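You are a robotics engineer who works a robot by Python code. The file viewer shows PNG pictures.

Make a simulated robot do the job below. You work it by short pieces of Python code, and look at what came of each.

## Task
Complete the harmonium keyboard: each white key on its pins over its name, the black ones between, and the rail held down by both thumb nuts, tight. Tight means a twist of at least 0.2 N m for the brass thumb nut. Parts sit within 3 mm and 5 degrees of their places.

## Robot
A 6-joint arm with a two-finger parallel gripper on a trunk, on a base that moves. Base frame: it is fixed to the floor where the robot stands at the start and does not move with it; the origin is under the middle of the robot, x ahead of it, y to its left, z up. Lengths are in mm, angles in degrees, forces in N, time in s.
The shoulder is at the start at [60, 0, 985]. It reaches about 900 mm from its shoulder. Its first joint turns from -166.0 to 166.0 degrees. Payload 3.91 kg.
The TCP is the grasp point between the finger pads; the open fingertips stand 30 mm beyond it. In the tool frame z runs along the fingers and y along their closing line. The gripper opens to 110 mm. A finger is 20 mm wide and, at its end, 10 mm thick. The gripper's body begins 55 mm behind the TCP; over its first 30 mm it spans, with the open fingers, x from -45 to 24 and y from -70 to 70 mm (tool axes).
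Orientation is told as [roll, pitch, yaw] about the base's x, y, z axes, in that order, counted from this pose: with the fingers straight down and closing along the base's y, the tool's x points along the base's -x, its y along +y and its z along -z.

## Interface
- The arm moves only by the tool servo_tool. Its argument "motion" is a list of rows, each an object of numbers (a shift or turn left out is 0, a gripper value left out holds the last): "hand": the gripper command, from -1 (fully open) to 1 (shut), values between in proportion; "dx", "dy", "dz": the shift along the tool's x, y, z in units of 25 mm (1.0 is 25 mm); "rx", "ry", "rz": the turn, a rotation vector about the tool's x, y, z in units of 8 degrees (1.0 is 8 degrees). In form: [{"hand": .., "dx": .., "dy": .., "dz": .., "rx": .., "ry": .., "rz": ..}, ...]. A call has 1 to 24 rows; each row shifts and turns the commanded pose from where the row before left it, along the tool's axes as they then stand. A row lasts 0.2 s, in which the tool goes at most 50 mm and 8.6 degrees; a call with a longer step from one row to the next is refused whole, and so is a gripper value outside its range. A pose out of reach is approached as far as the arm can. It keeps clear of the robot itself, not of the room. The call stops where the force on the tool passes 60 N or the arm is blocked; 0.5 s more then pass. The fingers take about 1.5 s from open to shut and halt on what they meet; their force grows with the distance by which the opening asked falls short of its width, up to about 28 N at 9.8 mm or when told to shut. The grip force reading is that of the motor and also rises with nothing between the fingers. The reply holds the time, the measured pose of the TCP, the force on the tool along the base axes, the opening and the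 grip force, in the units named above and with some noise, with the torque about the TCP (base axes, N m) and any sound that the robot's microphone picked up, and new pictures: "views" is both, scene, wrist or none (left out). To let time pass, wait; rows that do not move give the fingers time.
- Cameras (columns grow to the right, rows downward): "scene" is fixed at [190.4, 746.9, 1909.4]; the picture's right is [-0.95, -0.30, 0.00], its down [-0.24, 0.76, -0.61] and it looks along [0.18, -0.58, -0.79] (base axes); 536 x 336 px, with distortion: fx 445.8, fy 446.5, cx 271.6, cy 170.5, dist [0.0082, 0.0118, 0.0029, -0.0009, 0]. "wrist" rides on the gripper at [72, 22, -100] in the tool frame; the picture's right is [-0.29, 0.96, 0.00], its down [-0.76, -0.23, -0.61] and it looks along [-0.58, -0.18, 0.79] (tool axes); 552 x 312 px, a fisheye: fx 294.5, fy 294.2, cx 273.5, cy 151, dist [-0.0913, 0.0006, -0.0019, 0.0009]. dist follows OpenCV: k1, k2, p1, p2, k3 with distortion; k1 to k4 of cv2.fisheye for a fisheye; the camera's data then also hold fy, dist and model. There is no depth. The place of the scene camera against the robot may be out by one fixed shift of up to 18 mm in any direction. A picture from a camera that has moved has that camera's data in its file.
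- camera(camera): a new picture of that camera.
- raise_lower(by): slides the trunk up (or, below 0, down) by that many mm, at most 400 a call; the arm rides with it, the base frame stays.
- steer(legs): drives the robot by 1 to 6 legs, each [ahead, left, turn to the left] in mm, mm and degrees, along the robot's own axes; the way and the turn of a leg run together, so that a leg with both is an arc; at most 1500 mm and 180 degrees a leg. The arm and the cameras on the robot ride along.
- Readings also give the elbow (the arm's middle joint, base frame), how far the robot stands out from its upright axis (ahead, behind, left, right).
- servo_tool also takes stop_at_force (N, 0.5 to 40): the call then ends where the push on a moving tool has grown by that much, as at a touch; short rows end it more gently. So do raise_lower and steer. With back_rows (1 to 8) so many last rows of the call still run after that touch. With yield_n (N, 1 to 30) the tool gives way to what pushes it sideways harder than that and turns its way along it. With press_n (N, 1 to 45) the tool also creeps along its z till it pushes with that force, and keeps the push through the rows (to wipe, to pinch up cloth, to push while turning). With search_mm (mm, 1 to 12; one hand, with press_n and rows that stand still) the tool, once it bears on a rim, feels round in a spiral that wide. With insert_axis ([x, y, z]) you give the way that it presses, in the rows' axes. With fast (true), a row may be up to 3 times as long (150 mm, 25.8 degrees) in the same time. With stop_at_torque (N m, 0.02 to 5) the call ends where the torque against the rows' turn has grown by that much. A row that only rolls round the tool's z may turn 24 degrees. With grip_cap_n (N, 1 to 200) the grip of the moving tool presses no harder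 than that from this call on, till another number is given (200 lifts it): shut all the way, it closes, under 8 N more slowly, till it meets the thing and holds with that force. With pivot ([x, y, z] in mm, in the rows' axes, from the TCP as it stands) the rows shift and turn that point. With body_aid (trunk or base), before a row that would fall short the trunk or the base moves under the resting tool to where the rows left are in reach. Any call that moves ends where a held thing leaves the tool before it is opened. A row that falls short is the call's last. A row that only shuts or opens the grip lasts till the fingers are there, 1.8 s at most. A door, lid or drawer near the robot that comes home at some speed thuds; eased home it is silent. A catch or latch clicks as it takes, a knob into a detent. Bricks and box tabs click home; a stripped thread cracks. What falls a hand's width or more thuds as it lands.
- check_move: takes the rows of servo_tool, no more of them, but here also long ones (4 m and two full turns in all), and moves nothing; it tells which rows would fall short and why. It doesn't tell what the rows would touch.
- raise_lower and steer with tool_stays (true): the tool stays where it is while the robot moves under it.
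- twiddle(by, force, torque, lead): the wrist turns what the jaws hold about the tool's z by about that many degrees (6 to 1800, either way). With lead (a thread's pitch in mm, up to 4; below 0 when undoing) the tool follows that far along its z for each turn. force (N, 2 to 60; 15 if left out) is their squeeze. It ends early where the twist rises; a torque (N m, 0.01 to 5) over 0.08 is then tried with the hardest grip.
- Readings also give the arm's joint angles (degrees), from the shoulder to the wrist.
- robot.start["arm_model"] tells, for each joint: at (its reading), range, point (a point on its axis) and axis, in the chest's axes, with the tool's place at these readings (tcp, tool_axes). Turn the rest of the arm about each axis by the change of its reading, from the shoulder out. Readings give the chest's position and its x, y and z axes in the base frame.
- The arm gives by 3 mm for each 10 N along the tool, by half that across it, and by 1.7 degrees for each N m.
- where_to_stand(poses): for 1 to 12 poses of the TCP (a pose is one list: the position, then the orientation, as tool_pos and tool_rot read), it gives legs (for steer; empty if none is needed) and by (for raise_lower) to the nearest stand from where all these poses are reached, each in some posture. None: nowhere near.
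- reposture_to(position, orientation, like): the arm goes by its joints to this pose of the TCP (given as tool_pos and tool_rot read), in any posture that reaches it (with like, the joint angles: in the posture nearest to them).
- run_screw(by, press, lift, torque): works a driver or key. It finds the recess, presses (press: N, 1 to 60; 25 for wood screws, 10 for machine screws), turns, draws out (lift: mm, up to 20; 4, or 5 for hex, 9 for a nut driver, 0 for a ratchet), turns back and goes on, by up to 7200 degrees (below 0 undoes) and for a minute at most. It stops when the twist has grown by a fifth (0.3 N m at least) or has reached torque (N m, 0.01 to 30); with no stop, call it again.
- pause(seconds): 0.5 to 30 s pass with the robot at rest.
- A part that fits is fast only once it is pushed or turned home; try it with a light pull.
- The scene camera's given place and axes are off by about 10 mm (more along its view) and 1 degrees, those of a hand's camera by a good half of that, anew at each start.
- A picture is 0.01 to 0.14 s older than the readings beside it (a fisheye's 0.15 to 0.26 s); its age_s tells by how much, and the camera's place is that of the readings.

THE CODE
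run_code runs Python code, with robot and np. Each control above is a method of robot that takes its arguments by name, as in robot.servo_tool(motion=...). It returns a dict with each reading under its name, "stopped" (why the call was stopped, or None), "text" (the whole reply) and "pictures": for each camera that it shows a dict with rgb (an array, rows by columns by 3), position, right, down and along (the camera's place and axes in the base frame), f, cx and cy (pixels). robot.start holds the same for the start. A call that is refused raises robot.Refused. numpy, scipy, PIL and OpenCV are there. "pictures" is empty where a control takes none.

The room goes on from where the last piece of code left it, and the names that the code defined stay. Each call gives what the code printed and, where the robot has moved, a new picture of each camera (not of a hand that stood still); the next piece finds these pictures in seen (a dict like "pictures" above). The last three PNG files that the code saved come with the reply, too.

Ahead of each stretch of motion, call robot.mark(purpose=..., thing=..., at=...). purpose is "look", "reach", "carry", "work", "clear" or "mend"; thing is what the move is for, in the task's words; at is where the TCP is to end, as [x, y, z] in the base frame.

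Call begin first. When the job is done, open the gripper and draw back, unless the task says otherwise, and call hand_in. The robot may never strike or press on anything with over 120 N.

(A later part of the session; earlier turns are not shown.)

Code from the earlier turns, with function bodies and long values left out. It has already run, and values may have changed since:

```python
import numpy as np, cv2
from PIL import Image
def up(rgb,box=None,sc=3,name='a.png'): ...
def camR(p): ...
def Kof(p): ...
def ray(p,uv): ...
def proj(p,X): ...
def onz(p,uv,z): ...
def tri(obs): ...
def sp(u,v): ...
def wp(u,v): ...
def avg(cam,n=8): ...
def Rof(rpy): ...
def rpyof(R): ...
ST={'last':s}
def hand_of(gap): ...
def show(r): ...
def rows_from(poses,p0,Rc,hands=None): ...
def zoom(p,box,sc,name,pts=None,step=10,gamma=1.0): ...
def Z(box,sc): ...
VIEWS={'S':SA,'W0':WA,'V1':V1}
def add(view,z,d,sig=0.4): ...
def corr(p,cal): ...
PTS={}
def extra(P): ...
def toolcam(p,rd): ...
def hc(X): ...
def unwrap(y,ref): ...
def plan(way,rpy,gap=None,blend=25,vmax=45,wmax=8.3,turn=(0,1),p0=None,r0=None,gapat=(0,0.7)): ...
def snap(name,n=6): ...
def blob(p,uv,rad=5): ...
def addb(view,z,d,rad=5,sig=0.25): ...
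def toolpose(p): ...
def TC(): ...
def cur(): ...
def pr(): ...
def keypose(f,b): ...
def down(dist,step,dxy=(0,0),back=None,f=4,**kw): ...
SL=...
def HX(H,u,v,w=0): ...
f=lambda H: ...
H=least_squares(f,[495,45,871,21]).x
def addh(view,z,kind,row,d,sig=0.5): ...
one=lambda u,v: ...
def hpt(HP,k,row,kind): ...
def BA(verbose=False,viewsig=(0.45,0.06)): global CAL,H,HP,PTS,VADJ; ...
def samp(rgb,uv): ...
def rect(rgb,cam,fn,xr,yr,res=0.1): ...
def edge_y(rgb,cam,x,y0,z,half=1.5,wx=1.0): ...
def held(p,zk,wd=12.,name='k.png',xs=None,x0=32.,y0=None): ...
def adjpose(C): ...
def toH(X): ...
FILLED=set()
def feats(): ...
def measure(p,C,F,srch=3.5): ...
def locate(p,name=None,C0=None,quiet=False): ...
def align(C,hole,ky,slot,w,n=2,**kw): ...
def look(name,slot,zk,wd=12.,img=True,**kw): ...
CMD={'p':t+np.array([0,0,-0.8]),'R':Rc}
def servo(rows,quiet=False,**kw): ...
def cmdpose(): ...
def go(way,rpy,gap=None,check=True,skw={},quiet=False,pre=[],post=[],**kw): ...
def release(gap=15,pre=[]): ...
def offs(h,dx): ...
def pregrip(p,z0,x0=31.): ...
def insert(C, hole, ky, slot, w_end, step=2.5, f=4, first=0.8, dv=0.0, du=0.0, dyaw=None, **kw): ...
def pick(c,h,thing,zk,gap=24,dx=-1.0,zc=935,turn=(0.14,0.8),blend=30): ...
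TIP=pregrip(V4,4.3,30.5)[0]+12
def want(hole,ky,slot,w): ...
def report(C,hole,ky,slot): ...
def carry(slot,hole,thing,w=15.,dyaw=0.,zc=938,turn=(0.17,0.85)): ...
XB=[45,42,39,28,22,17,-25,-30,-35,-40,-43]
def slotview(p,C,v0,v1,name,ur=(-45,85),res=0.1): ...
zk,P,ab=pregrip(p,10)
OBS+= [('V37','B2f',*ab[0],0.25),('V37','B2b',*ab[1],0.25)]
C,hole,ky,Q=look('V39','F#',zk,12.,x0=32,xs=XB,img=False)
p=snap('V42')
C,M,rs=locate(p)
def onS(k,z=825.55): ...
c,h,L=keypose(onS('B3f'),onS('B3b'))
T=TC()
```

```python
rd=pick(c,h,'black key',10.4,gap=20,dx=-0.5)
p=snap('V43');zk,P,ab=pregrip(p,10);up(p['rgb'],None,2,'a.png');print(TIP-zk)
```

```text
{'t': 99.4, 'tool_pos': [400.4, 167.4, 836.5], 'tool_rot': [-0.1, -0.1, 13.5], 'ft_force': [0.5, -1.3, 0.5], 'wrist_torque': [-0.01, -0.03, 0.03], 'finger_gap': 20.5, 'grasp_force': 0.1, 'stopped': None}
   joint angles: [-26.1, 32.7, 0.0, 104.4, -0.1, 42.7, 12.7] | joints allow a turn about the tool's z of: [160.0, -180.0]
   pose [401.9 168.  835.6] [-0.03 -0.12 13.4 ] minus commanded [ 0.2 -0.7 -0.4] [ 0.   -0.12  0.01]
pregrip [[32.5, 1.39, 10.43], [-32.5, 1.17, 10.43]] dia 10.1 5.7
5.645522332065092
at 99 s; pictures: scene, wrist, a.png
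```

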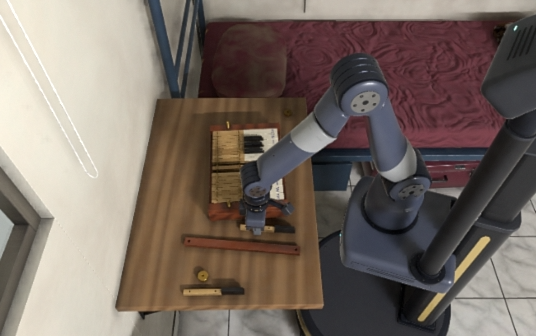

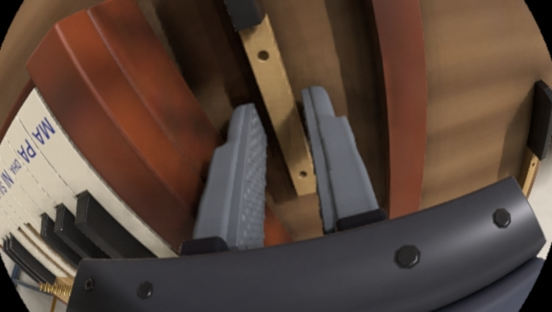

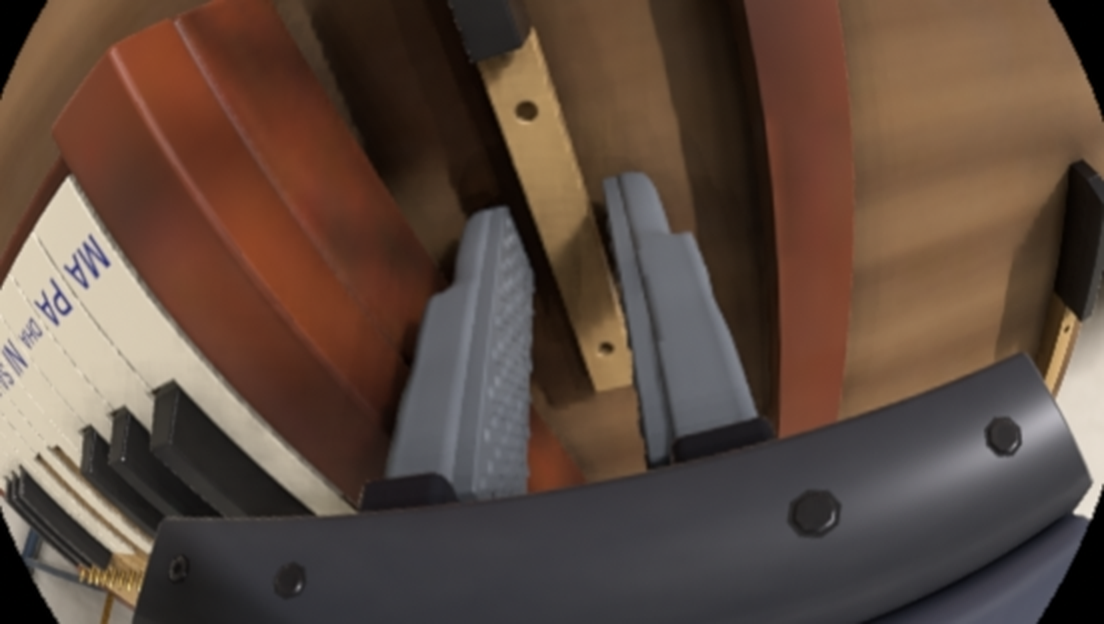

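```python
rd=servo([dict(hand=1.0,dy=0.9/25)]);ST['gap']=0
p=snap('V44');hole,ky=held(p,zk,12.,name='c.png',x0=32.5,xs=XB)
rd=carry('C#',hole+[0.2,0.2,0],'black key',dyaw=-0.05,w=16)
C,hole,ky,Q=look('V45','C#',zk,12.,x0=32.5,xs=XB,img=False)
slotview(VIEWS['V45'],C,-60,10,'a.png')
```

```text
{'t': 100.2, 'tool_pos': [400.6, 167.7, 835.3], 'tool_rot': [-0.1, -0.1, 13.5], 'ft_force': [0.1, 0.0, -0.5], 'wrist_torque': [0.03, 0.02, 0.01], 'finger_gap': 10.3, 'grasp_force': 28.2, 'stopped': None}
   joint angles: [-26.2, 32.7, 0.0, 104.4, -0.2, 42.8, 12.9] | joints allow a turn about the tool's z of: [160.0, -180.0]
   pose [401.3 168.3 835.9] [-0.06 -0.1  13.4 ] minus commanded [-0.1 -1.3 -0. ] [-0.04 -0.11  0.01]
hole [32.01  0.58 10.43] dia 9.9 yaw in tool 0.43 halfwidth 6.16 res [ 0.   -0.04  0.02  0.01  0.   -0.    0.04  0.   -0.   -0.01 -0.02] [ 35. 102. 165. 204. 201. 175.  92. 128. 134. 127. 117.]
{'t': 102.3, 'tool_pos': [529.8, 36.7, 910.1], 'tool_rot': [0.0, 0.0, 20.9], 'ft_force': [-0.2, -1.0, 0.0], 'wrist_torque': [-0.02, -0.02, 0.01], 'finger_gap': 10.3, 'grasp_force': 27.7, 'stopped': None}
   joint angles: [-4.5, 35.4, 0.0, 82.2, 0.0, 62.3, -16.4] | joints allow a turn about the tool's z of: [190.0, -150.0]
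   pose [530.2  38.  909.8] [ 0.03  0.08 20.96] minus commanded [-0.5 -1.  -0.6] [-0.    0.08  0.15]
hole [31.9   0.55 10.43] dia 10.0 yaw in tool 0.29 halfwidth 6.12 res [-0.69 -0.19  0.17  0.11 -0.07  0.35 -0.05  0.02 -0.02  0.03  1.87] [ 54.  37. 106.  74.  79.  44.  82.  78.  58.  52.  67.]
locate: shift [ 1.11 -1.08  2.75] [ 0.02 -0.01  0.04] {'pin': (26, 0.14), 'seam': (49, 0.06), 'wb': (6, 0.31), 'tail': (4, 0.34)}
tool [531.3   36.95 912.56] [1.000e-02 6.000e-02 2.099e+01] 
underside offsets (u,v,w) front [ 0.14 -2.5  18.19] back [ 0.14 -2.67 18.12] head [ 0.14 -2.18 18.31]
at 102 s; pictures: scene, wrist, c.png, b.png, a.png
```

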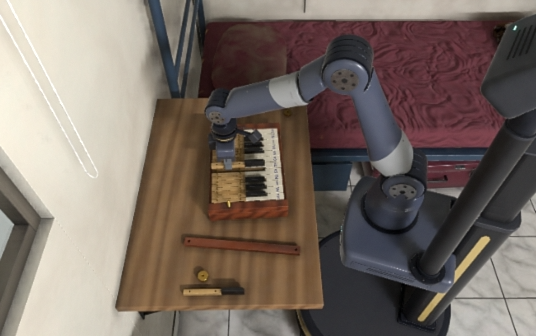

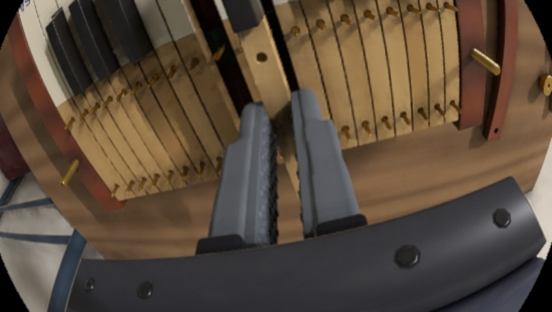

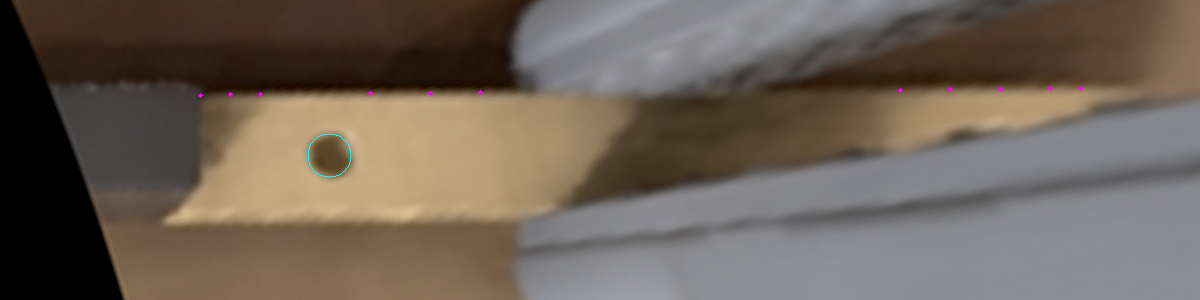

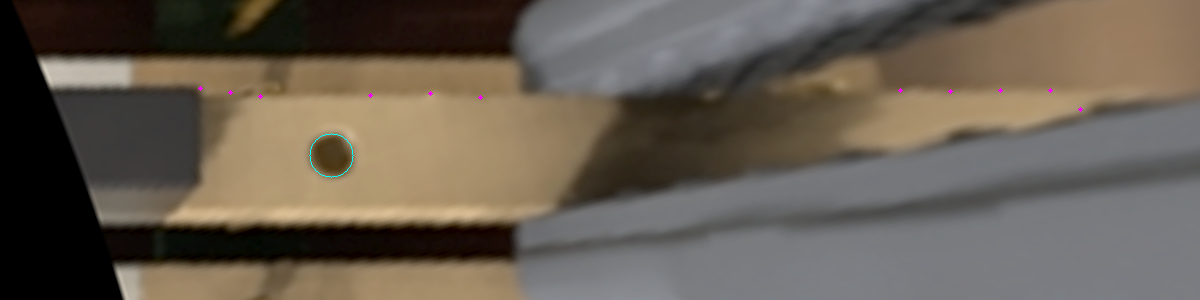

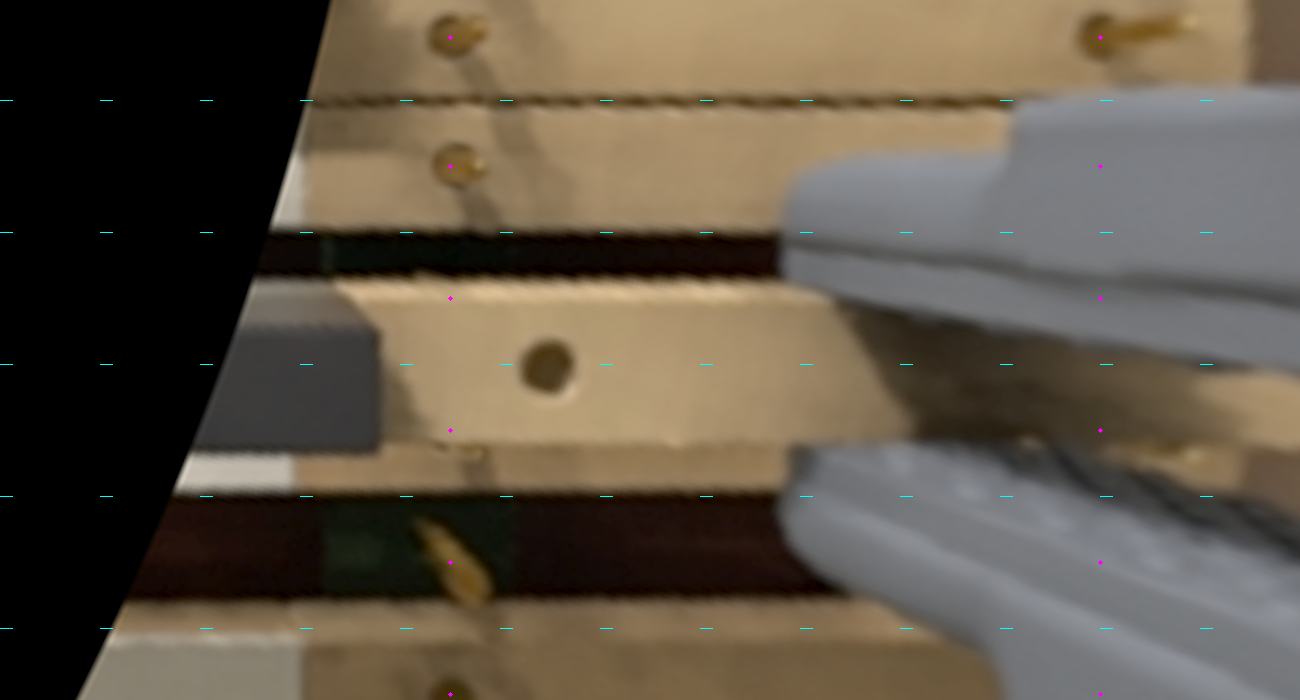

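```python
rd=insert(C,hole,0.33,'C#',3.0,dv=-0.35,step=3,f=3,first=0.8)
C,hole_,ky_,Q=look('V46','C#',zk,12.,x0=32,xs=XB,img=False);report(C,hole,0.33,'C#')
slotview(VIEWS['V46'],C,-60,10,'a.png')
```

```text
{'t': 103.9, 'tool_pos': [529.7, 40.1, 894.0], 'tool_rot': [0.0, 0.0, 20.9], 'ft_force': [0.3, -1.0, -0.2], 'wrist_torque': [-0.03, -0.04, 0.04], 'finger_gap': 10.3, 'grasp_force': 28.0, 'stopped': None}
   joint angles: [-4.8, 36.8, 0.0, 83.2, -0.1, 59.9, -16.1] | joints allow a turn about the tool's z of: [180.0, -150.0]
   pose [529.6  40.1 894.2] [ 1.000e-02 -0.000e+00  2.095e+01] minus commanded [-0.1 -1.  -1.1] [0.01 0.   0.15]
hole [31.94  0.54 10.43] dia 9.6 yaw in tool 0.28 halfwidth 6.18 res [ 0.04  0.02  0.02 -0.05 -0.02 -0.05  0.02  0.03 -0.05  0.05 -0.02] [ 33. 103. 178. 188. 177. 156. 114. 107.  88.  82.  72.]
locate: shift [ 0.99 -0.09  1.23] [ 0.02 -0.03  0.04] {'pin': (27, 0.13), 'seam': (46, 0.06), 'wb': (5, 0.33), 'tail': (4, 0.29)}
tool [530.62  40.09 895.45] [ 0.000e+00 -2.000e-02  2.101e+01] 
underside offsets (u,v,w) front [0.62 0.66 1.02] back [0.62 0.52 1.05] head [0.62 0.94 0.98]
tool [530.62  40.09 895.45] [ 0.000e+00 -2.000e-02  2.101e+01] 
underside offsets (u,v,w) front [0.65 0.67 1.02] back [0.65 0.47 1.05] head [0.65 1.05 0.98]
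at 104 s; pictures: scene, wrist, b.png, a.png
```

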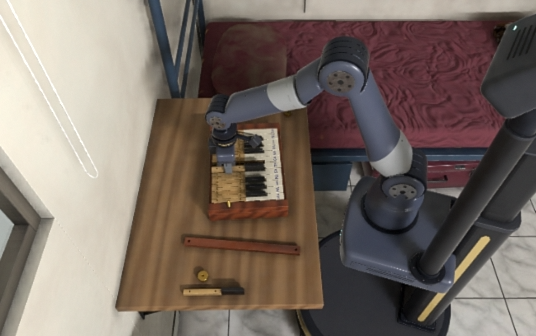

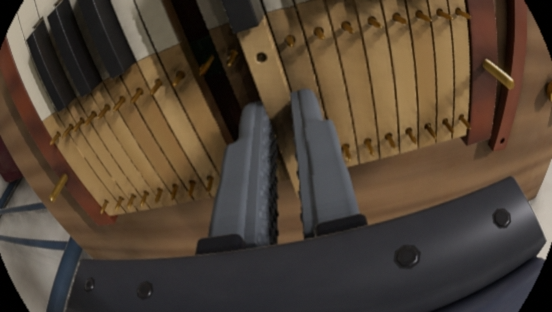

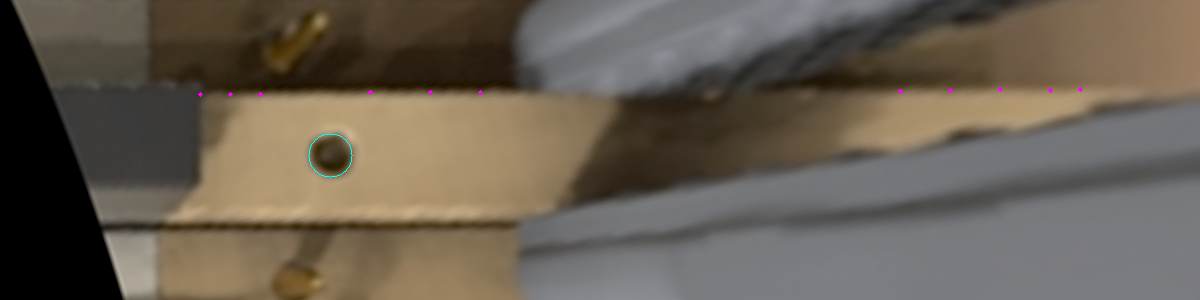

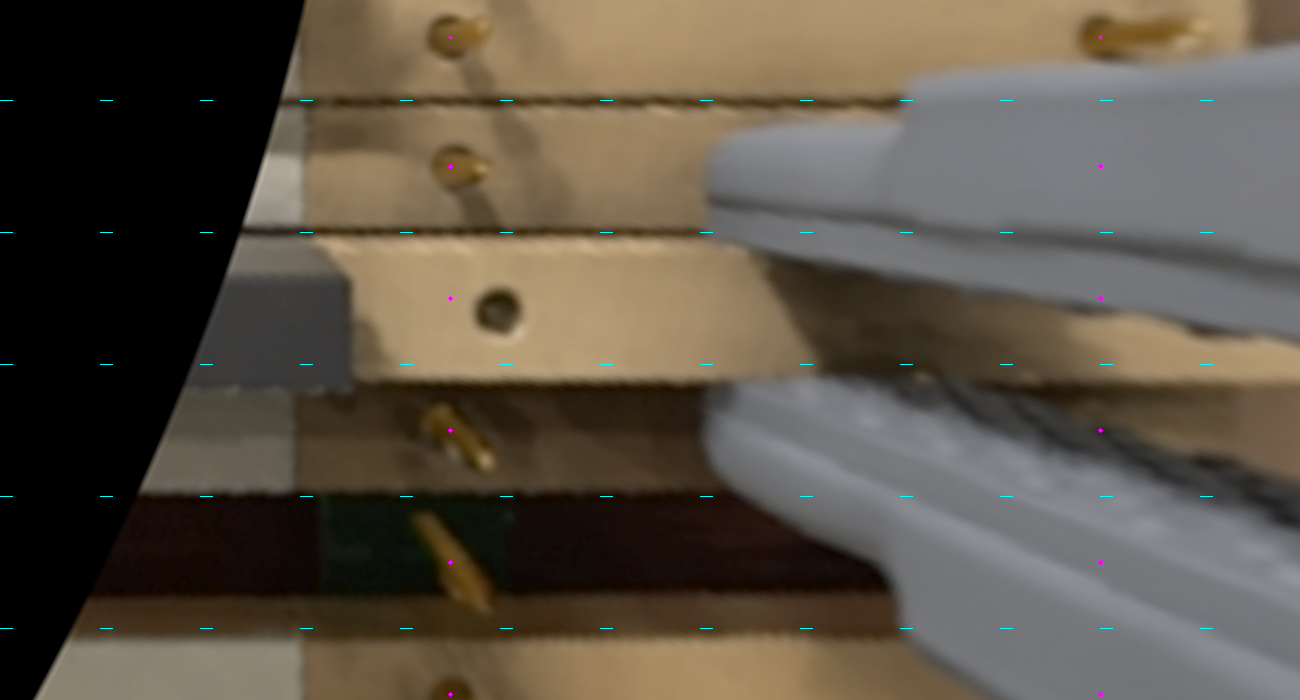

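```python
rd=insert(C,hole,0.3,'C#',-(12-(TIP-zk))+1.5,dv=0.15,du=0.2,step=2,f=3.5,first=0.1)
C,hole_,ky_,Q=look('V47','C#',zk,12.,x0=32,xs=XB,img=False);report(C,hole,0.3,'C#')
slotview(VIEWS['V47'],C,-60,10,'a.png')
```

```text
{'t': 105.1, 'tool_pos': [528.8, 39.6, 887.8], 'tool_rot': [0.0, 0.0, 20.9], 'ft_force': [0.7, -0.6, 0.7], 'wrist_torque': [0.01, -0.04, 0.03], 'finger_gap': 10.3, 'grasp_force': 28.1, 'stopped': None}
   joint angles: [-4.7, 37.2, 0.0, 83.7, 0.0, 58.9, -16.2] | joints allow a turn about the tool's z of: [180.0, -150.0]
   pose [528.9  40.1 888.9] [1.000e-02 2.000e-02 2.093e+01] minus commanded [-0.6 -0.4 -0.5] [0.01 0.02 0.12]
hole [31.84  0.18 10.43] dia 10.0 yaw in tool 0.28 halfwidth 5.81 res [ 0.12  0.01  0.02 -0.08 -0.03 -0.09  0.    0.   -0.08  0.1   0.02] [ 32. 111. 173. 126. 175. 157. 128. 114.  89.  87.  80.]
locate: shift [ 0.74 -0.34  0.02] [ 0.03 -0.01  0.04] {'pin': (27, 0.19), 'seam': (47, 0.06), 'wb': (5, 0.41), 'tail': (4, 0.35)}
tool [529.65  39.76 888.93] [-1.000e-02 -1.000e-02  2.097e+01] 
underside offsets (u,v,w) front [-0.31  0.35 -5.48] back [-0.31  0.16 -5.48] head [-0.31  0.7  -5.5 ]
tool [529.65  39.76 888.93] [-1.000e-02 -1.000e-02  2.097e+01] 
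underside offsets (u,v,w) front [-0.37  0.73 -5.48] back [-0.37  0.51 -5.48] head [-0.37  1.12 -5.5 ]
at 105 s; pictures: scene, wrist, b.png, a.png
```

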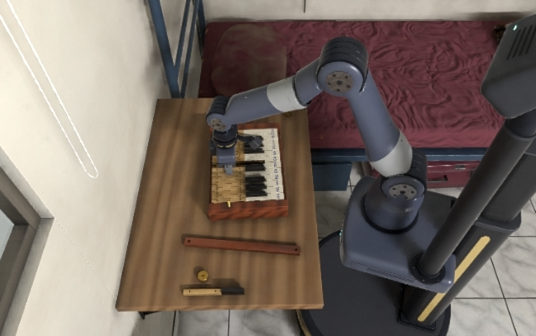

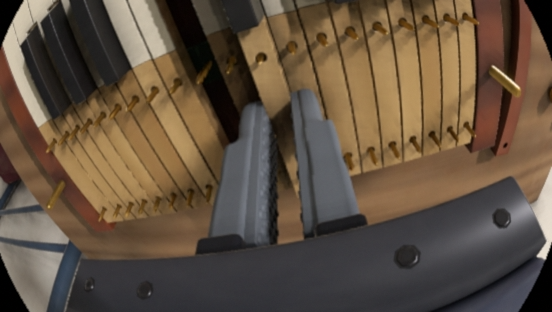

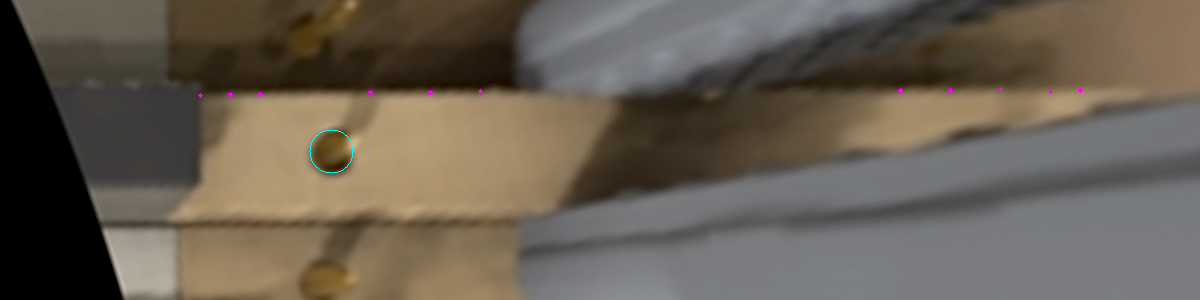

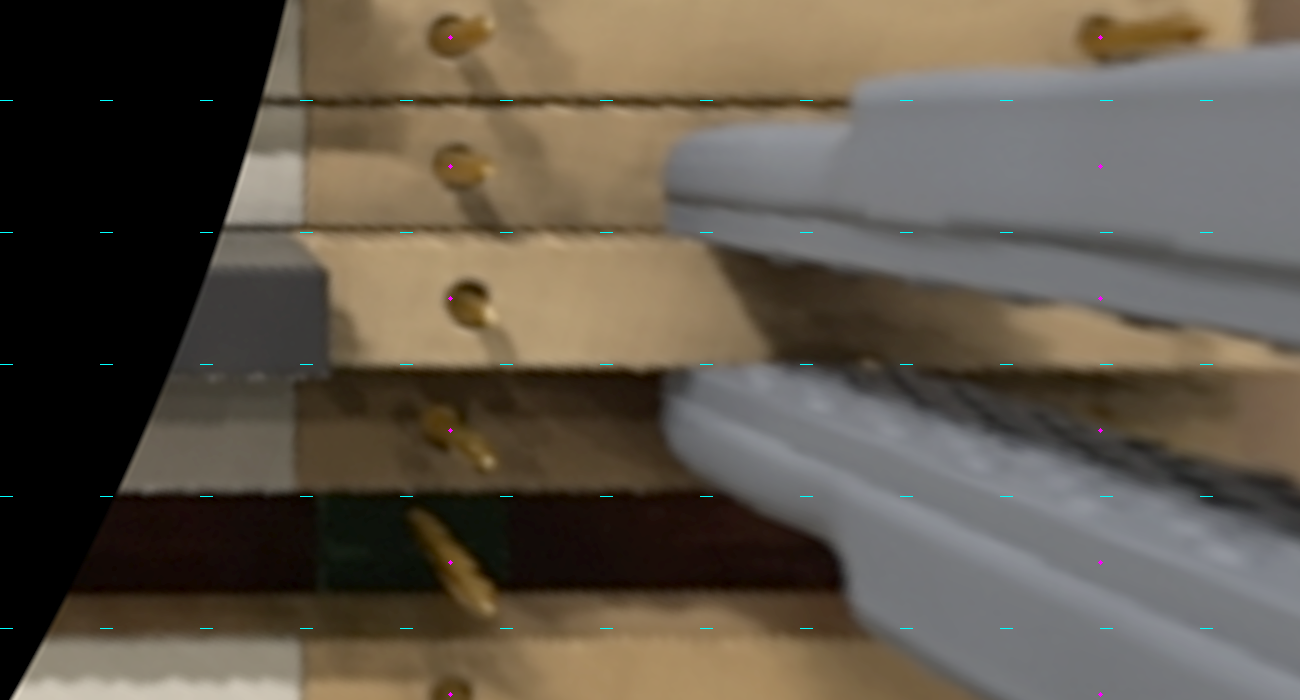

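```python
robot.mark(purpose='clear',thing='black key',at=(CMD['p']+[0,0,45]).tolist())
rd=release(15.5);FILLED.add('C#')
p=snap('V48');C,M,rs=locate(p);VADJ['V48']=C
slotview(p,C,-70,10,'b.png',ur=(-25,85))
uv=proj(C,HX(H,0,SL['C#'],0))[0];hb_,dia=blob(p,uv,8);print('hole vs seated',toH(onz(C,hb_,H[2]))-[0,SL['C#'],0])
assert abs(toH(onz(C,hb_,H[2]))[0,0])<1.2
c,h,L=keypose(onS('B4f'),onS('B4b'));print(c,h,L,toH(c),PTS['B4b']-onS('B4b'))
rd=pick(c,h,'black key',10.4,gap=22,dx=-0.5,turn=(0.2,0.7))
p=snap('V49');zk,P,ab=pregrip(p,10);up(p['rgb'],None,2,'a.png');print(TIP-zk)
```

```text
{'t': 105.6, 'tool_pos': [529.4, 40.0, 888.7], 'tool_rot': [0.0, 0.0, 20.9], 'ft_force': [-0.3, 0.4, 0.7], 'wrist_torque': [-0.02, -0.02, -0.02], 'finger_gap': 15.4, 'grasp_force': 0.2, 'stopped': None}
   mean force: [0.56, -0.33, 0.26] | joint angles: [-4.8, 37.3, 0.0, 83.8, -0.1, 58.9, -16.1] | joints allow a turn about the tool's z of: [180.0, -150.0]
   pose [529.2  39.6 888.5] [-0.03  0.08 20.9 ] minus commanded [-0.3 -0.9 -0.9] [-0.06  0.07  0.1 ]
locate: shift [ 0.16  0.08 -0.7 ] [ 0.   -0.06  0.07] {'pin': (26, 0.21), 'seam': (48, 0.06), 'wb': (7, 0.29), 'tail': (4, 0.26)}
hole vs seated [[-0.03544425  0.07169985  0.        ]]
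[476.86246081 382.30262443 825.55      ] 17.729100419758666 64.9624112612562 [[104.14542646 319.33050303 -46.43242532]] [ 0.02023404 -0.11868046 -0.03004032]
{'t': 108.9, 'tool_pos': [474.5, 380.1, 833.4], 'tool_rot': [-0.3, 0.1, 17.9], 'ft_force': [-0.2, 0.2, -0.4], 'wrist_torque': [-0.01, -0.01, 0.01], 'finger_gap': 22.5, 'grasp_force': 0.0, 'stopped': None}
   joint angles: [-42.6, 54.2, 0.0, 63.4, -0.1, 62.5, 24.7] | joints allow a turn about the tool's z of: [140.0, -190.0]
   pose [474.6 380.  833.1] [-0.08  0.27 17.89] minus commanded [-1.8 -2.1 -2.9] [-0.15  0.23  0.16]
pregrip [[31.56, 1.92, 7.73], [-33.44, 1.84, 7.73]] dia 10.2 5.9
8.349089580199418
at 109 s; pictures: scene, wrist, b.png, a.png
```

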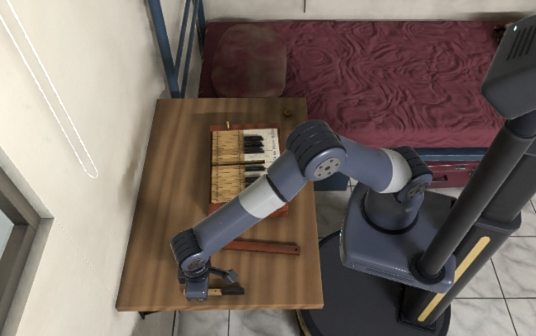

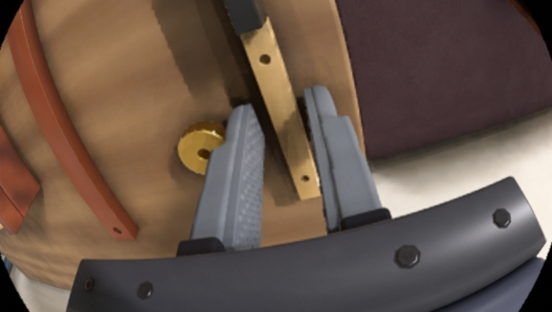

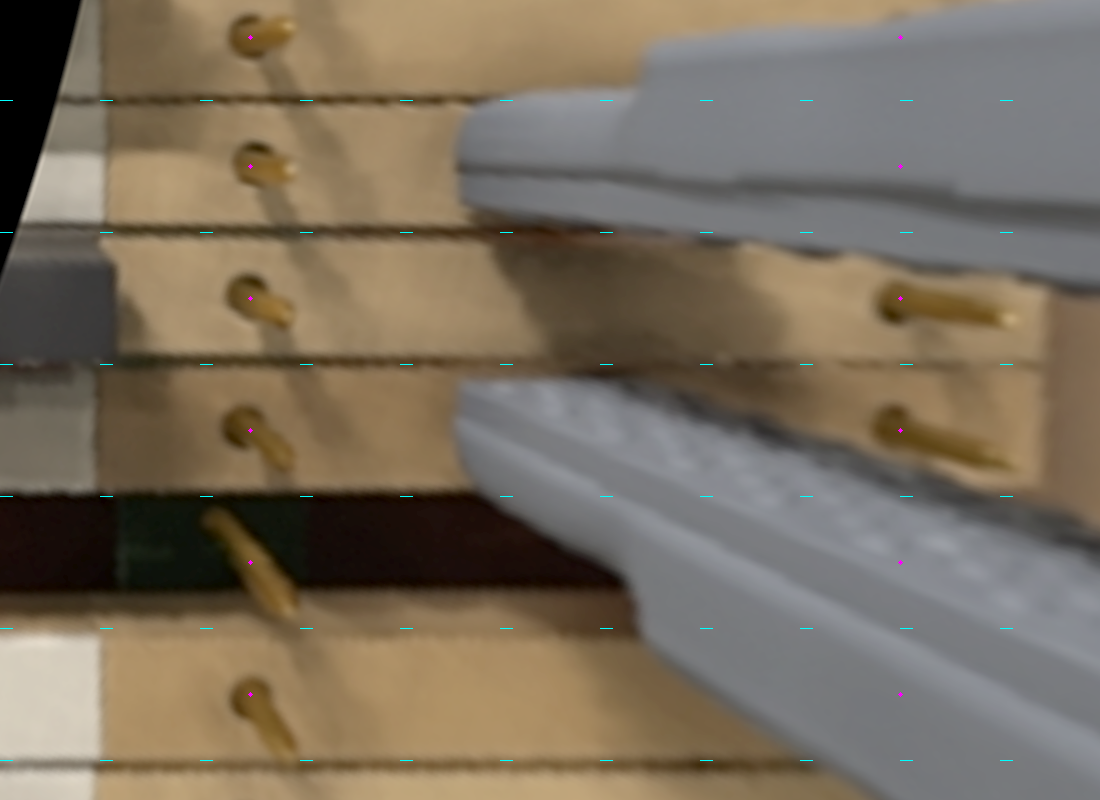

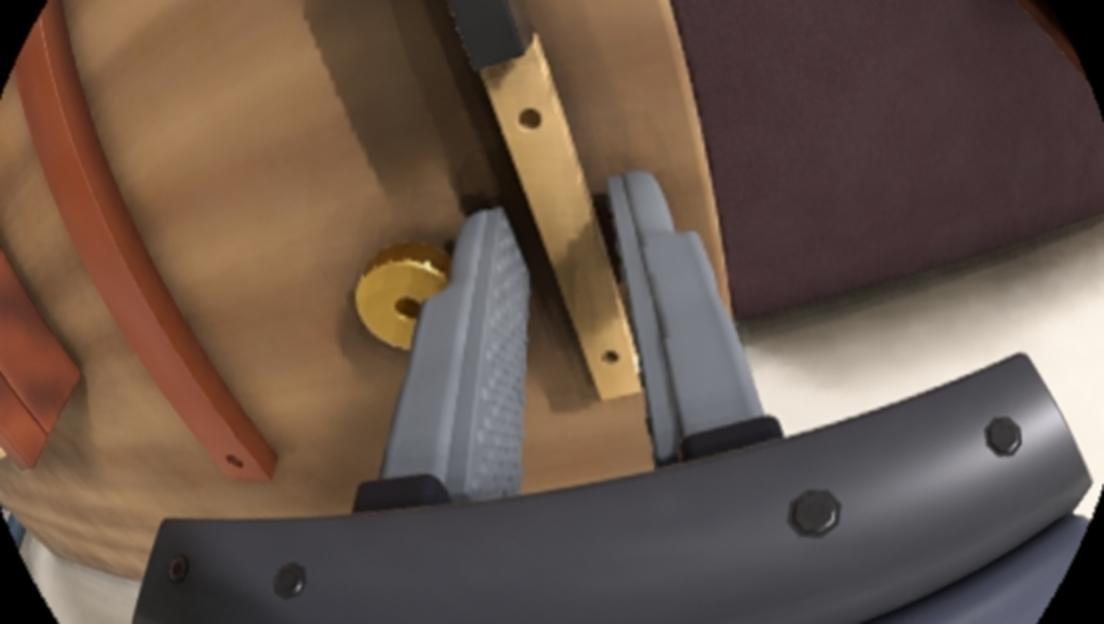

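```python
OBS+= [('V49','B4f',*ab[0],0.25),('V49','B4b',*ab[1],0.25)]
addb('V49',Z((0,0),2),{'RL1':(234,461,4.5)})
rd=servo([dict(dz=-2.0/25,dy=1.4/25)],quiet=True)
p=snap('V50');zk,P,ab=pregrip(p,9.5);print(TIP-zk)
assert 4.5<TIP-zk<8
rd=servo([dict(hand=1.0)]);ST['gap']=0
p=snap('V51');hole,ky=held(p,zk,12.,name='c.png',x0=31.5,xs=XB)
CMD['p']=CMD['p']+np.array([0.3,-1.7,0])
rd=carry('D#',hole+[0.2,0.2,0],'black key',dyaw=0.05,w=16)
C,hole,ky,Q=look('V52','D#',zk,12.,x0=31.5,xs=XB,img=False)
slotview(VIEWS['V52'],C,-80,-10,'a.png')
```

```text
RL1 [116.8  230.11] 5.8
pregrip [[32.34, 0.33, 9.95], [-32.66, 0.21, 9.95]] dia 10.1 6.3
6.127382704802308
{'t': 110.2, 'tool_pos': [475.9, 381.2, 837.0], 'tool_rot': [-0.3, 0.2, 17.9], 'ft_force': [-0.3, -0.5, -0.1], 'wrist_torque': [0.02, 0.02, 0.02], 'finger_gap': 10.3, 'grasp_force': 27.9, 'stopped': None}
   mean force: [0.21, 0.19, 0.14] | joint angles: [-42.7, 54.1, 0.0, 62.9, -0.1, 63.1, 24.8] | joints allow a turn about the tool's z of: [140.0, -190.0]
   pose [475.  383.2 837.6] [-0.22  0.16 17.85] minus commanded [-0.9 -0.3 -0.4] [-0.26  0.09  0.12]
hole [32.36  0.69  9.95] dia 9.8 yaw in tool 0.21 halfwidth 6.01 res [ 0.02  0.04  0.   -0.02 -0.04 -0.04  0.02 -0.    0.    0.05 -0.04] [ 43. 109. 189. 204. 193. 169. 109. 117. 111.  78.  74.]
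{'t': 113.1, 'tool_pos': [539.5, 13.4, 909.4], 'tool_rot': [0.1, 0.0, 21.1], 'ft_force': [0.0, 0.6, -1.2], 'wrist_torque': [0.02, -0.03, -0.02], 'finger_gap': 10.3, 'grasp_force': 27.4, 'stopped': None}
   joint angles: [-1.6, 36.8, 0.0, 80.3, 0.2, 62.9, -19.6] | joints allow a turn about the tool's z of: [190.0, -150.0]
   pose [541.7  16.4 909.3] [1.700e-01 1.000e-02 2.107e+01] minus commanded [ 1.3  2.  -0.6] [0.16 0.07 0.17]
hole [32.3   0.72  9.95] dia 9.9 yaw in tool 0.05 halfwidth 5.99 res [-0.22 -1.26 -0.02  0.17  0.2   0.4  -0.09 -0.12 -0.08  0.17  1.27] [53. 12. 50. 31. 26. 19. 58. 49. 36. 28. 49.]
locate: shift [-0.78 -1.09  1.22] [ 0.01 -0.03  0.08] {'pin': (25, 0.17), 'seam': (49, 0.05), 'wb': (6, 0.33), 'tail': (5, 0.24)}
tool [540.9   15.4  910.55] [1.500e-01 1.000e-02 2.115e+01] 
underside offsets (u,v,w) front [ 1.05  0.48 16.63] back [ 1.05  0.75 16.62] head [ 1.06 -0.03 16.65]
at 113 s; pictures: scene, wrist, c.png, b.png, a.png
```

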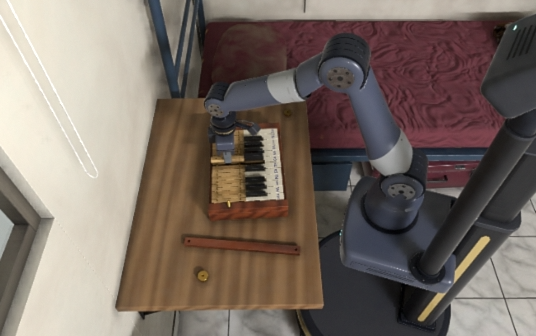

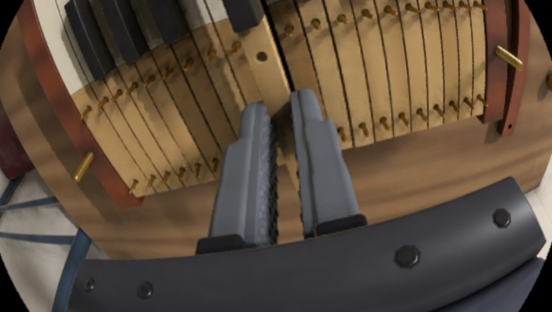

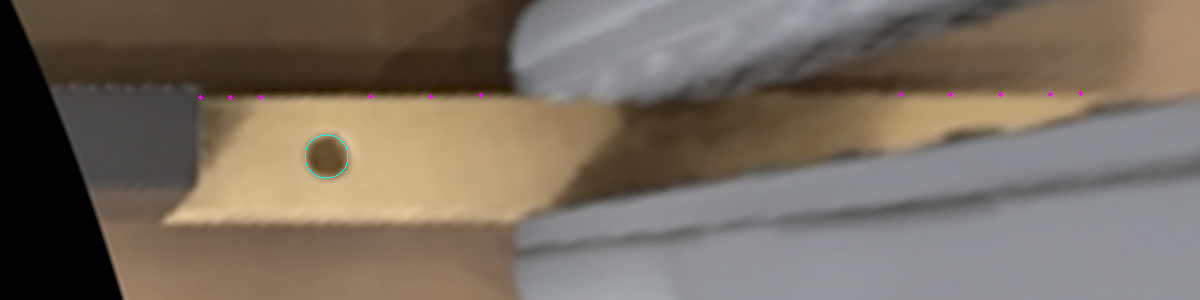

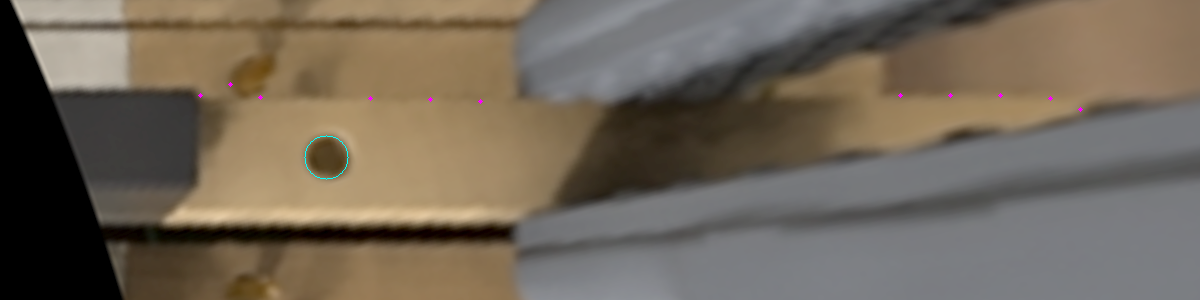

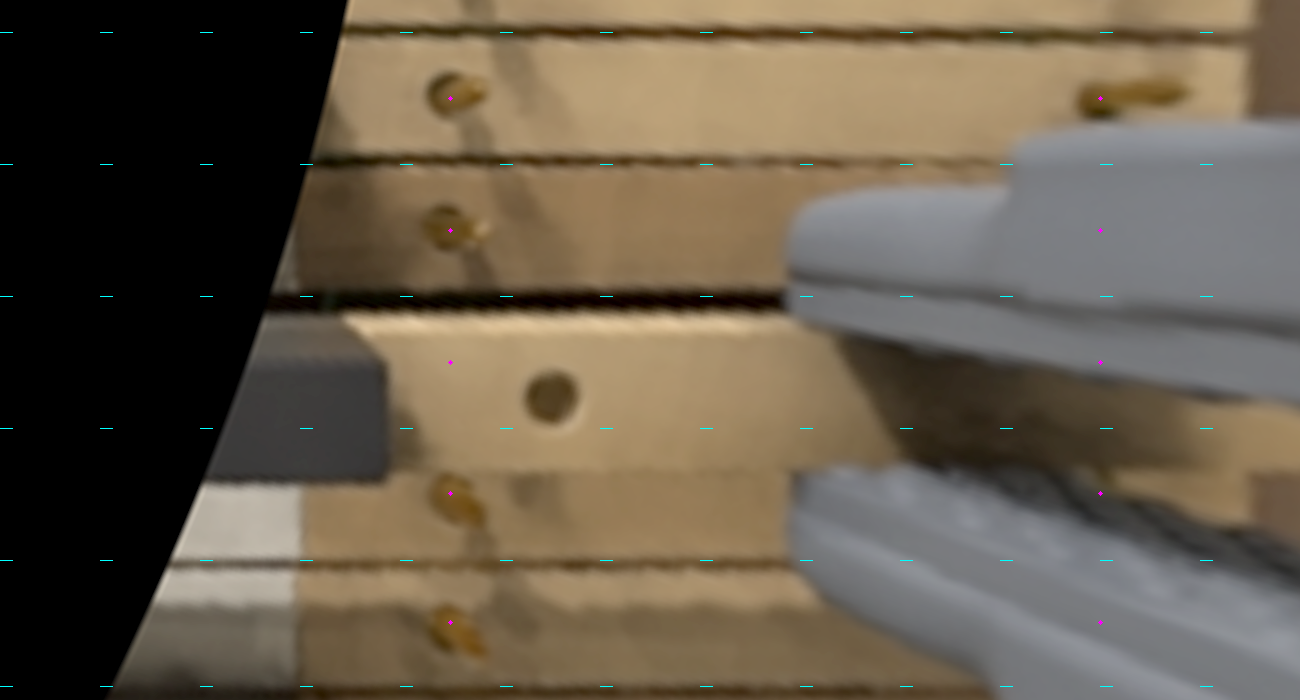

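```python
rd=insert(C,hole,0.2,'D#',-(12-(TIP-zk))+1.7,dv=0.15,du=0.1,step=2.6,f=3.5,first=0.8)
C,hole_,ky_,Q=look('V53','D#',zk,12.,x0=32,xs=XB,img=False);report(C,hole,0.2,'D#')
slotview(VIEWS['V53'],C,-80,-10,'a.png')
```

```text
{'t': 115.2, 'tool_pos': [538.7, 13.9, 889.1], 'tool_rot': [0.2, 0.0, 21.1], 'ft_force': [0.4, -0.5, -0.2], 'wrist_torque': [-0.01, 0.01, 0.03], 'finger_gap': 10.3, 'grasp_force': 27.9, 'stopped': None}
   joint angles: [-1.6, 38.4, 0.0, 81.7, 0.2, 60.0, -19.6] | joints allow a turn about the tool's z of: [190.0, -150.0]
   pose [539.1  14.8 890.2] [ 0.32 -0.16 21.08] minus commanded [-0.5  1.1  1. ] [ 0.36 -0.03  0.17]
hole [32.09  0.23  9.95] dia 10.4 yaw in tool 0.24 halfwidth 5.54 res [ 0.01  0.07 -0.   -0.   -0.04 -0.03 -0.09  0.   -0.41  0.11 -0.02] [ 27.  99. 122.  90. 148. 123. 107.  88.  48.  58.  46.]
locate: shift [-0.11 -0.04 -0.78] [-0.    0.03  0.14] {'pin': (26, 0.13), 'seam': (49, 0.07), 'wb': (6, 0.33), 'tail': (5, 0.2)}
tool [539.03  14.68 889.39] [ 0.22 -0.13 21.17] 
underside offsets (u,v,w) front [-0.68  0.   -4.61] back [-0.68  0.08 -4.47] head [-0.68 -0.15 -4.87]
tool [539.03  14.68 889.39] [ 0.22 -0.13 21.17] 
underside offsets (u,v,w) front [-0.9   0.48 -4.61] back [-0.9   0.61 -4.47] head [-0.9   0.24 -4.87]
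at 115 s; pictures: scene, wrist, b.png, a.png
```

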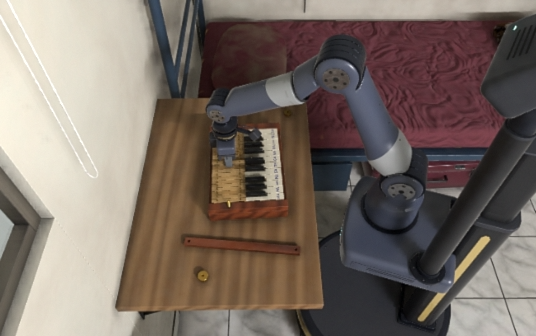

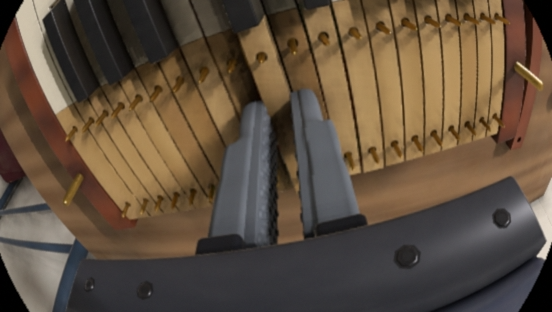

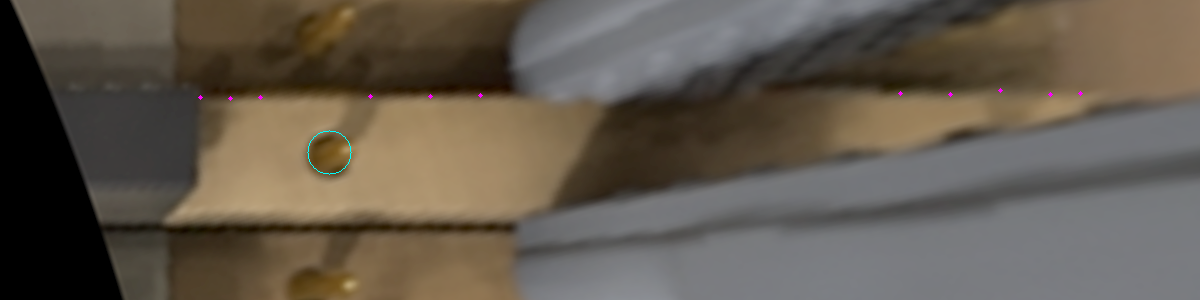

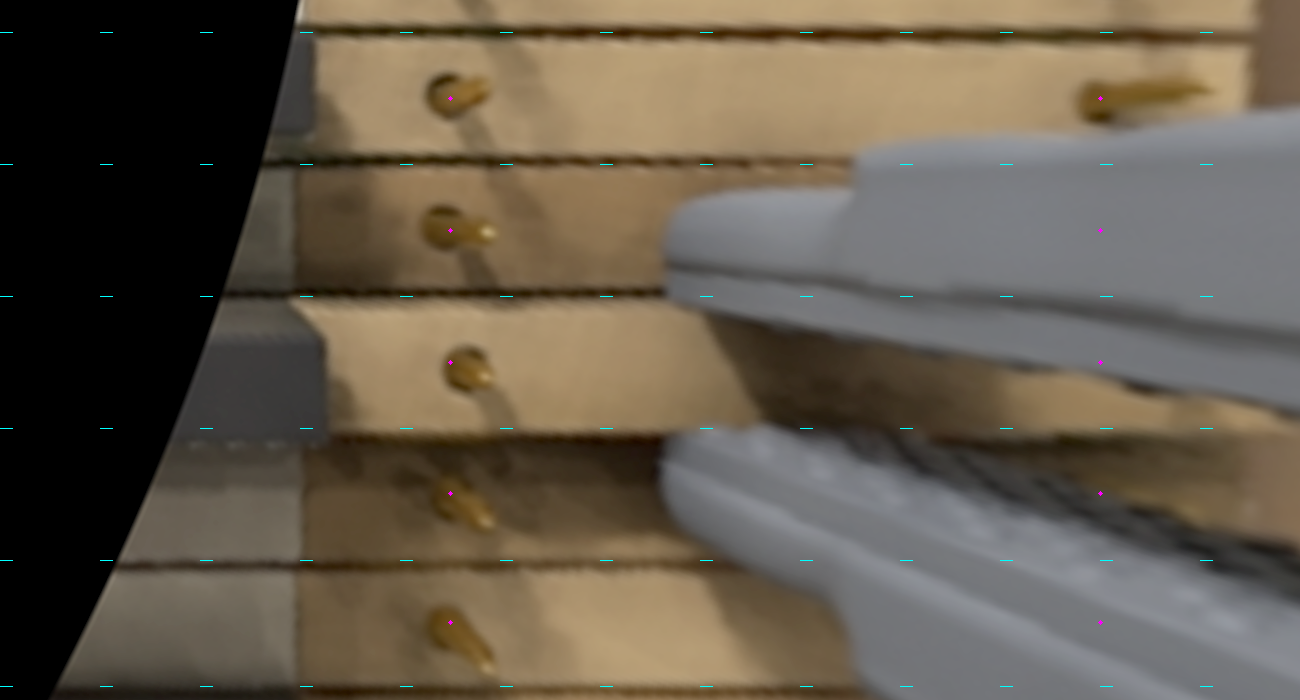

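```python
robot.mark(purpose='clear',thing='black key',at=(CMD['p']+[0,0,45]).tolist())
rd=release(15.5);FILLED.add('D#')
p=snap('V54');C,M,rs=locate(p);VADJ['V54']=C
slotview(p,C,-200,120,'b.png',ur=(-60,90),res=0.25)
def tiles(items,name,half=26,sc=7,cols=4):
    ims=[]
    for v,X,pts in items:
        C=VADJ[v];uv=proj(C,X)[0];x0=int(uv[0])-half;y0=int(uv[1])-half
        a=np.pad(VIEWS[v]['rgb'],((60,60),(60,60),(0,0)))[y0+60:y0+60+2*half,x0+60:x0+60+2*half]
        a=cv2.resize((255*(a/255.)**0.7).astype(np.uint8),None,fx=sc,fy=sc,interpolation=cv2.INTER_CUBIC)
        if pts is not None:
            for q in proj(C,pts): cv2.circle(a,(int(round((q[0]-x0+.5)*sc-.5)),int(round((q[1]-y0+.5)*sc-.5))),1,(255,0,255),-1)
        cv2.putText(a,f'{v} {x0},{y0}',(3,14),0,0.5,(0,255,255),1);ims.append(a)
    while len(ims)%cols: ims.append(ims[0]*0)
    Image.fromarray(np.vstack([np.hstack(ims[i:i+cols]) for i in range(0,len(ims),cols)])).save(name)
def studpts(u,v,top=24,rad=3):
    P=[HX(H,u,v,w) for w in np.arange(0,top+.1,4)]
    for w in(0,top): P+=[HX(H,u+rad*np.cos(a),v+rad*np.sin(a),w) for a in np.linspace(0,2*np.pi,12,endpoint=False)]
    return np.array(P)
uR,vR,uL,vL=33,-188,33,100
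tiles([(v,HX(H,uR,vR,12),studpts(uR,vR)) for v in('V1','V7','V36','V29')]+[(v,HX(H,uL,vL,12),studpts(uL,vL)) for v in('V1','V23','V26','V30')],'a.png')
print(np.linalg.norm(PTS['RL1']-PTS['RL2']),PTS['RL1'],PTS['RL2'])
```

```text
{'t': 116.0, 'tool_pos': [538.4, 14.2, 888.9], 'tool_rot': [0.2, 0.0, 21.1], 'ft_force': [1.1, -0.4, 0.3], 'wrist_torque': [0.01, 0.04, 0.02], 'finger_gap': 15.7, 'grasp_force': 0.0, 'stopped': None}
   mean force: [0.15, -0.35, 0.14] | joint angles: [-1.6, 38.4, 0.0, 81.7, 0.2, 59.9, -19.6] | joints allow a turn about the tool's z of: [190.0, -150.0]
   pose [538.8  15.  889.9] [ 0.31 -0.11 21.08] minus commanded [-0.9  1.3  0.8] [0.33 0.   0.18]
locate: shift [ 0.79  0.14 -1.5 ] [-0.    0.02  0.13] {'pin': (26, 0.1), 'seam': (49, 0.06), 'wb': (6, 0.39), 'tail': (5, 0.14)}
Traceback (most recent call last):
  File "code60", line 22, in <module>
    tiles([(v,HX(H,uR,vR,12),studpts(uR,vR)) for v in('V1','V7','V36','V29')]+[(v,HX(H,uL,vL,12),studpts(uL,vL)) for v in('V1','V23','V26','V30')],'a.png')
    ~~~~~^^^^^^^^^^^^^^^^^^^^^^^^^^^^^^^^^^^^^^^^^^^^^^^^^^^^^^^^^^^^^^^^^^^^^^^^^^^^^^^^^^^^^^^^^^^^^^^^^^^^^^^^^^^^^^^^^^^^^^^^^^^^^^^^^^^^^^^^^^^^^^^^^^
  File "code60", line 9, in tiles
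    C=VADJ[v];uv=proj(C,X)[0];x0=int(uv[0])-half;y0=int(uv[1])-half
      ~~~~^^^
KeyError: 'V7'
at 116 s; pictures: scene, wrist, b.png
```

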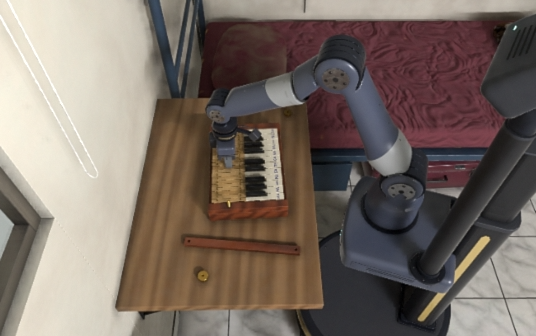

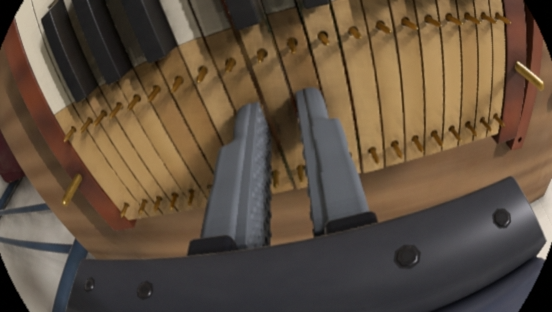

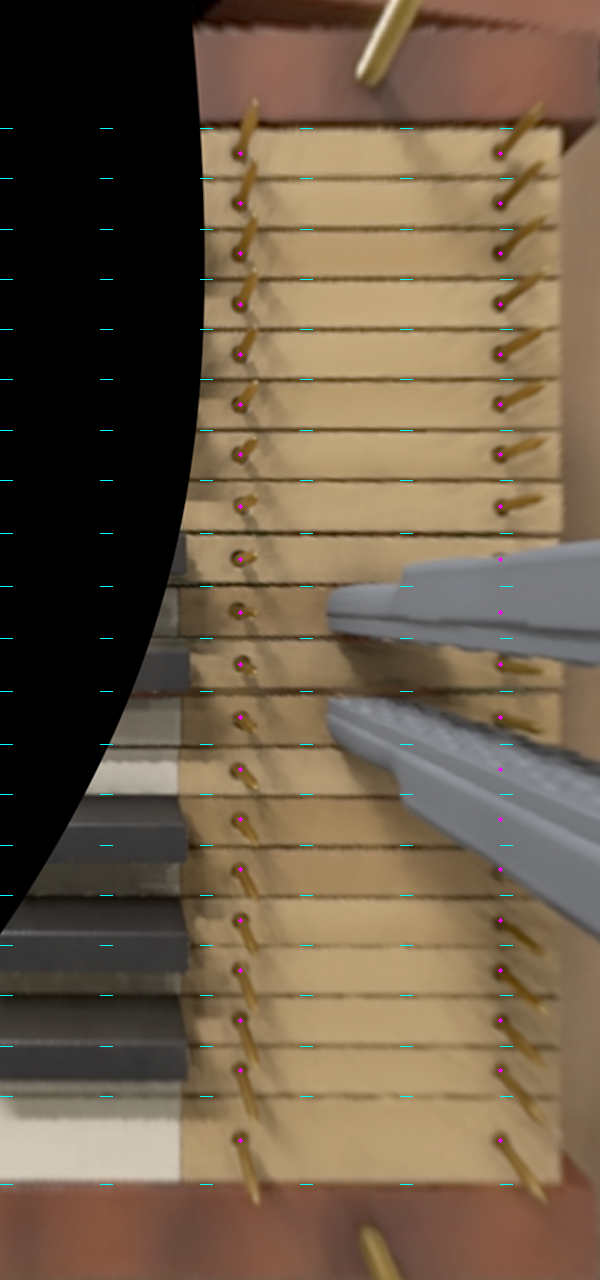

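```python
for v in('V7','V8','V12','V13'): VADJ[v]=locate(VIEWS[v],quiet=True)[0]
uR,vR,uL,vL=32.5,-188.5,32.5,100.5
tiles([(v,HX(H,uR,vR,12),studpts(uR,vR)) for v in('V1','V7','V36','V29')]+[(v,HX(H,uL,vL,12),studpts(uL,vL)) for v in('V1','V23','V26','V30')],'a.png')
print(np.linalg.norm(PTS['RL1']-PTS['RL2']),PTS['RL1'],PTS['RL2'])
```

```text
290.014465981392 [565.37728416 263.10246002 825.97590493] [281.87335248 201.9993821  825.40576032]
at 116 s; pictures: a.png
```

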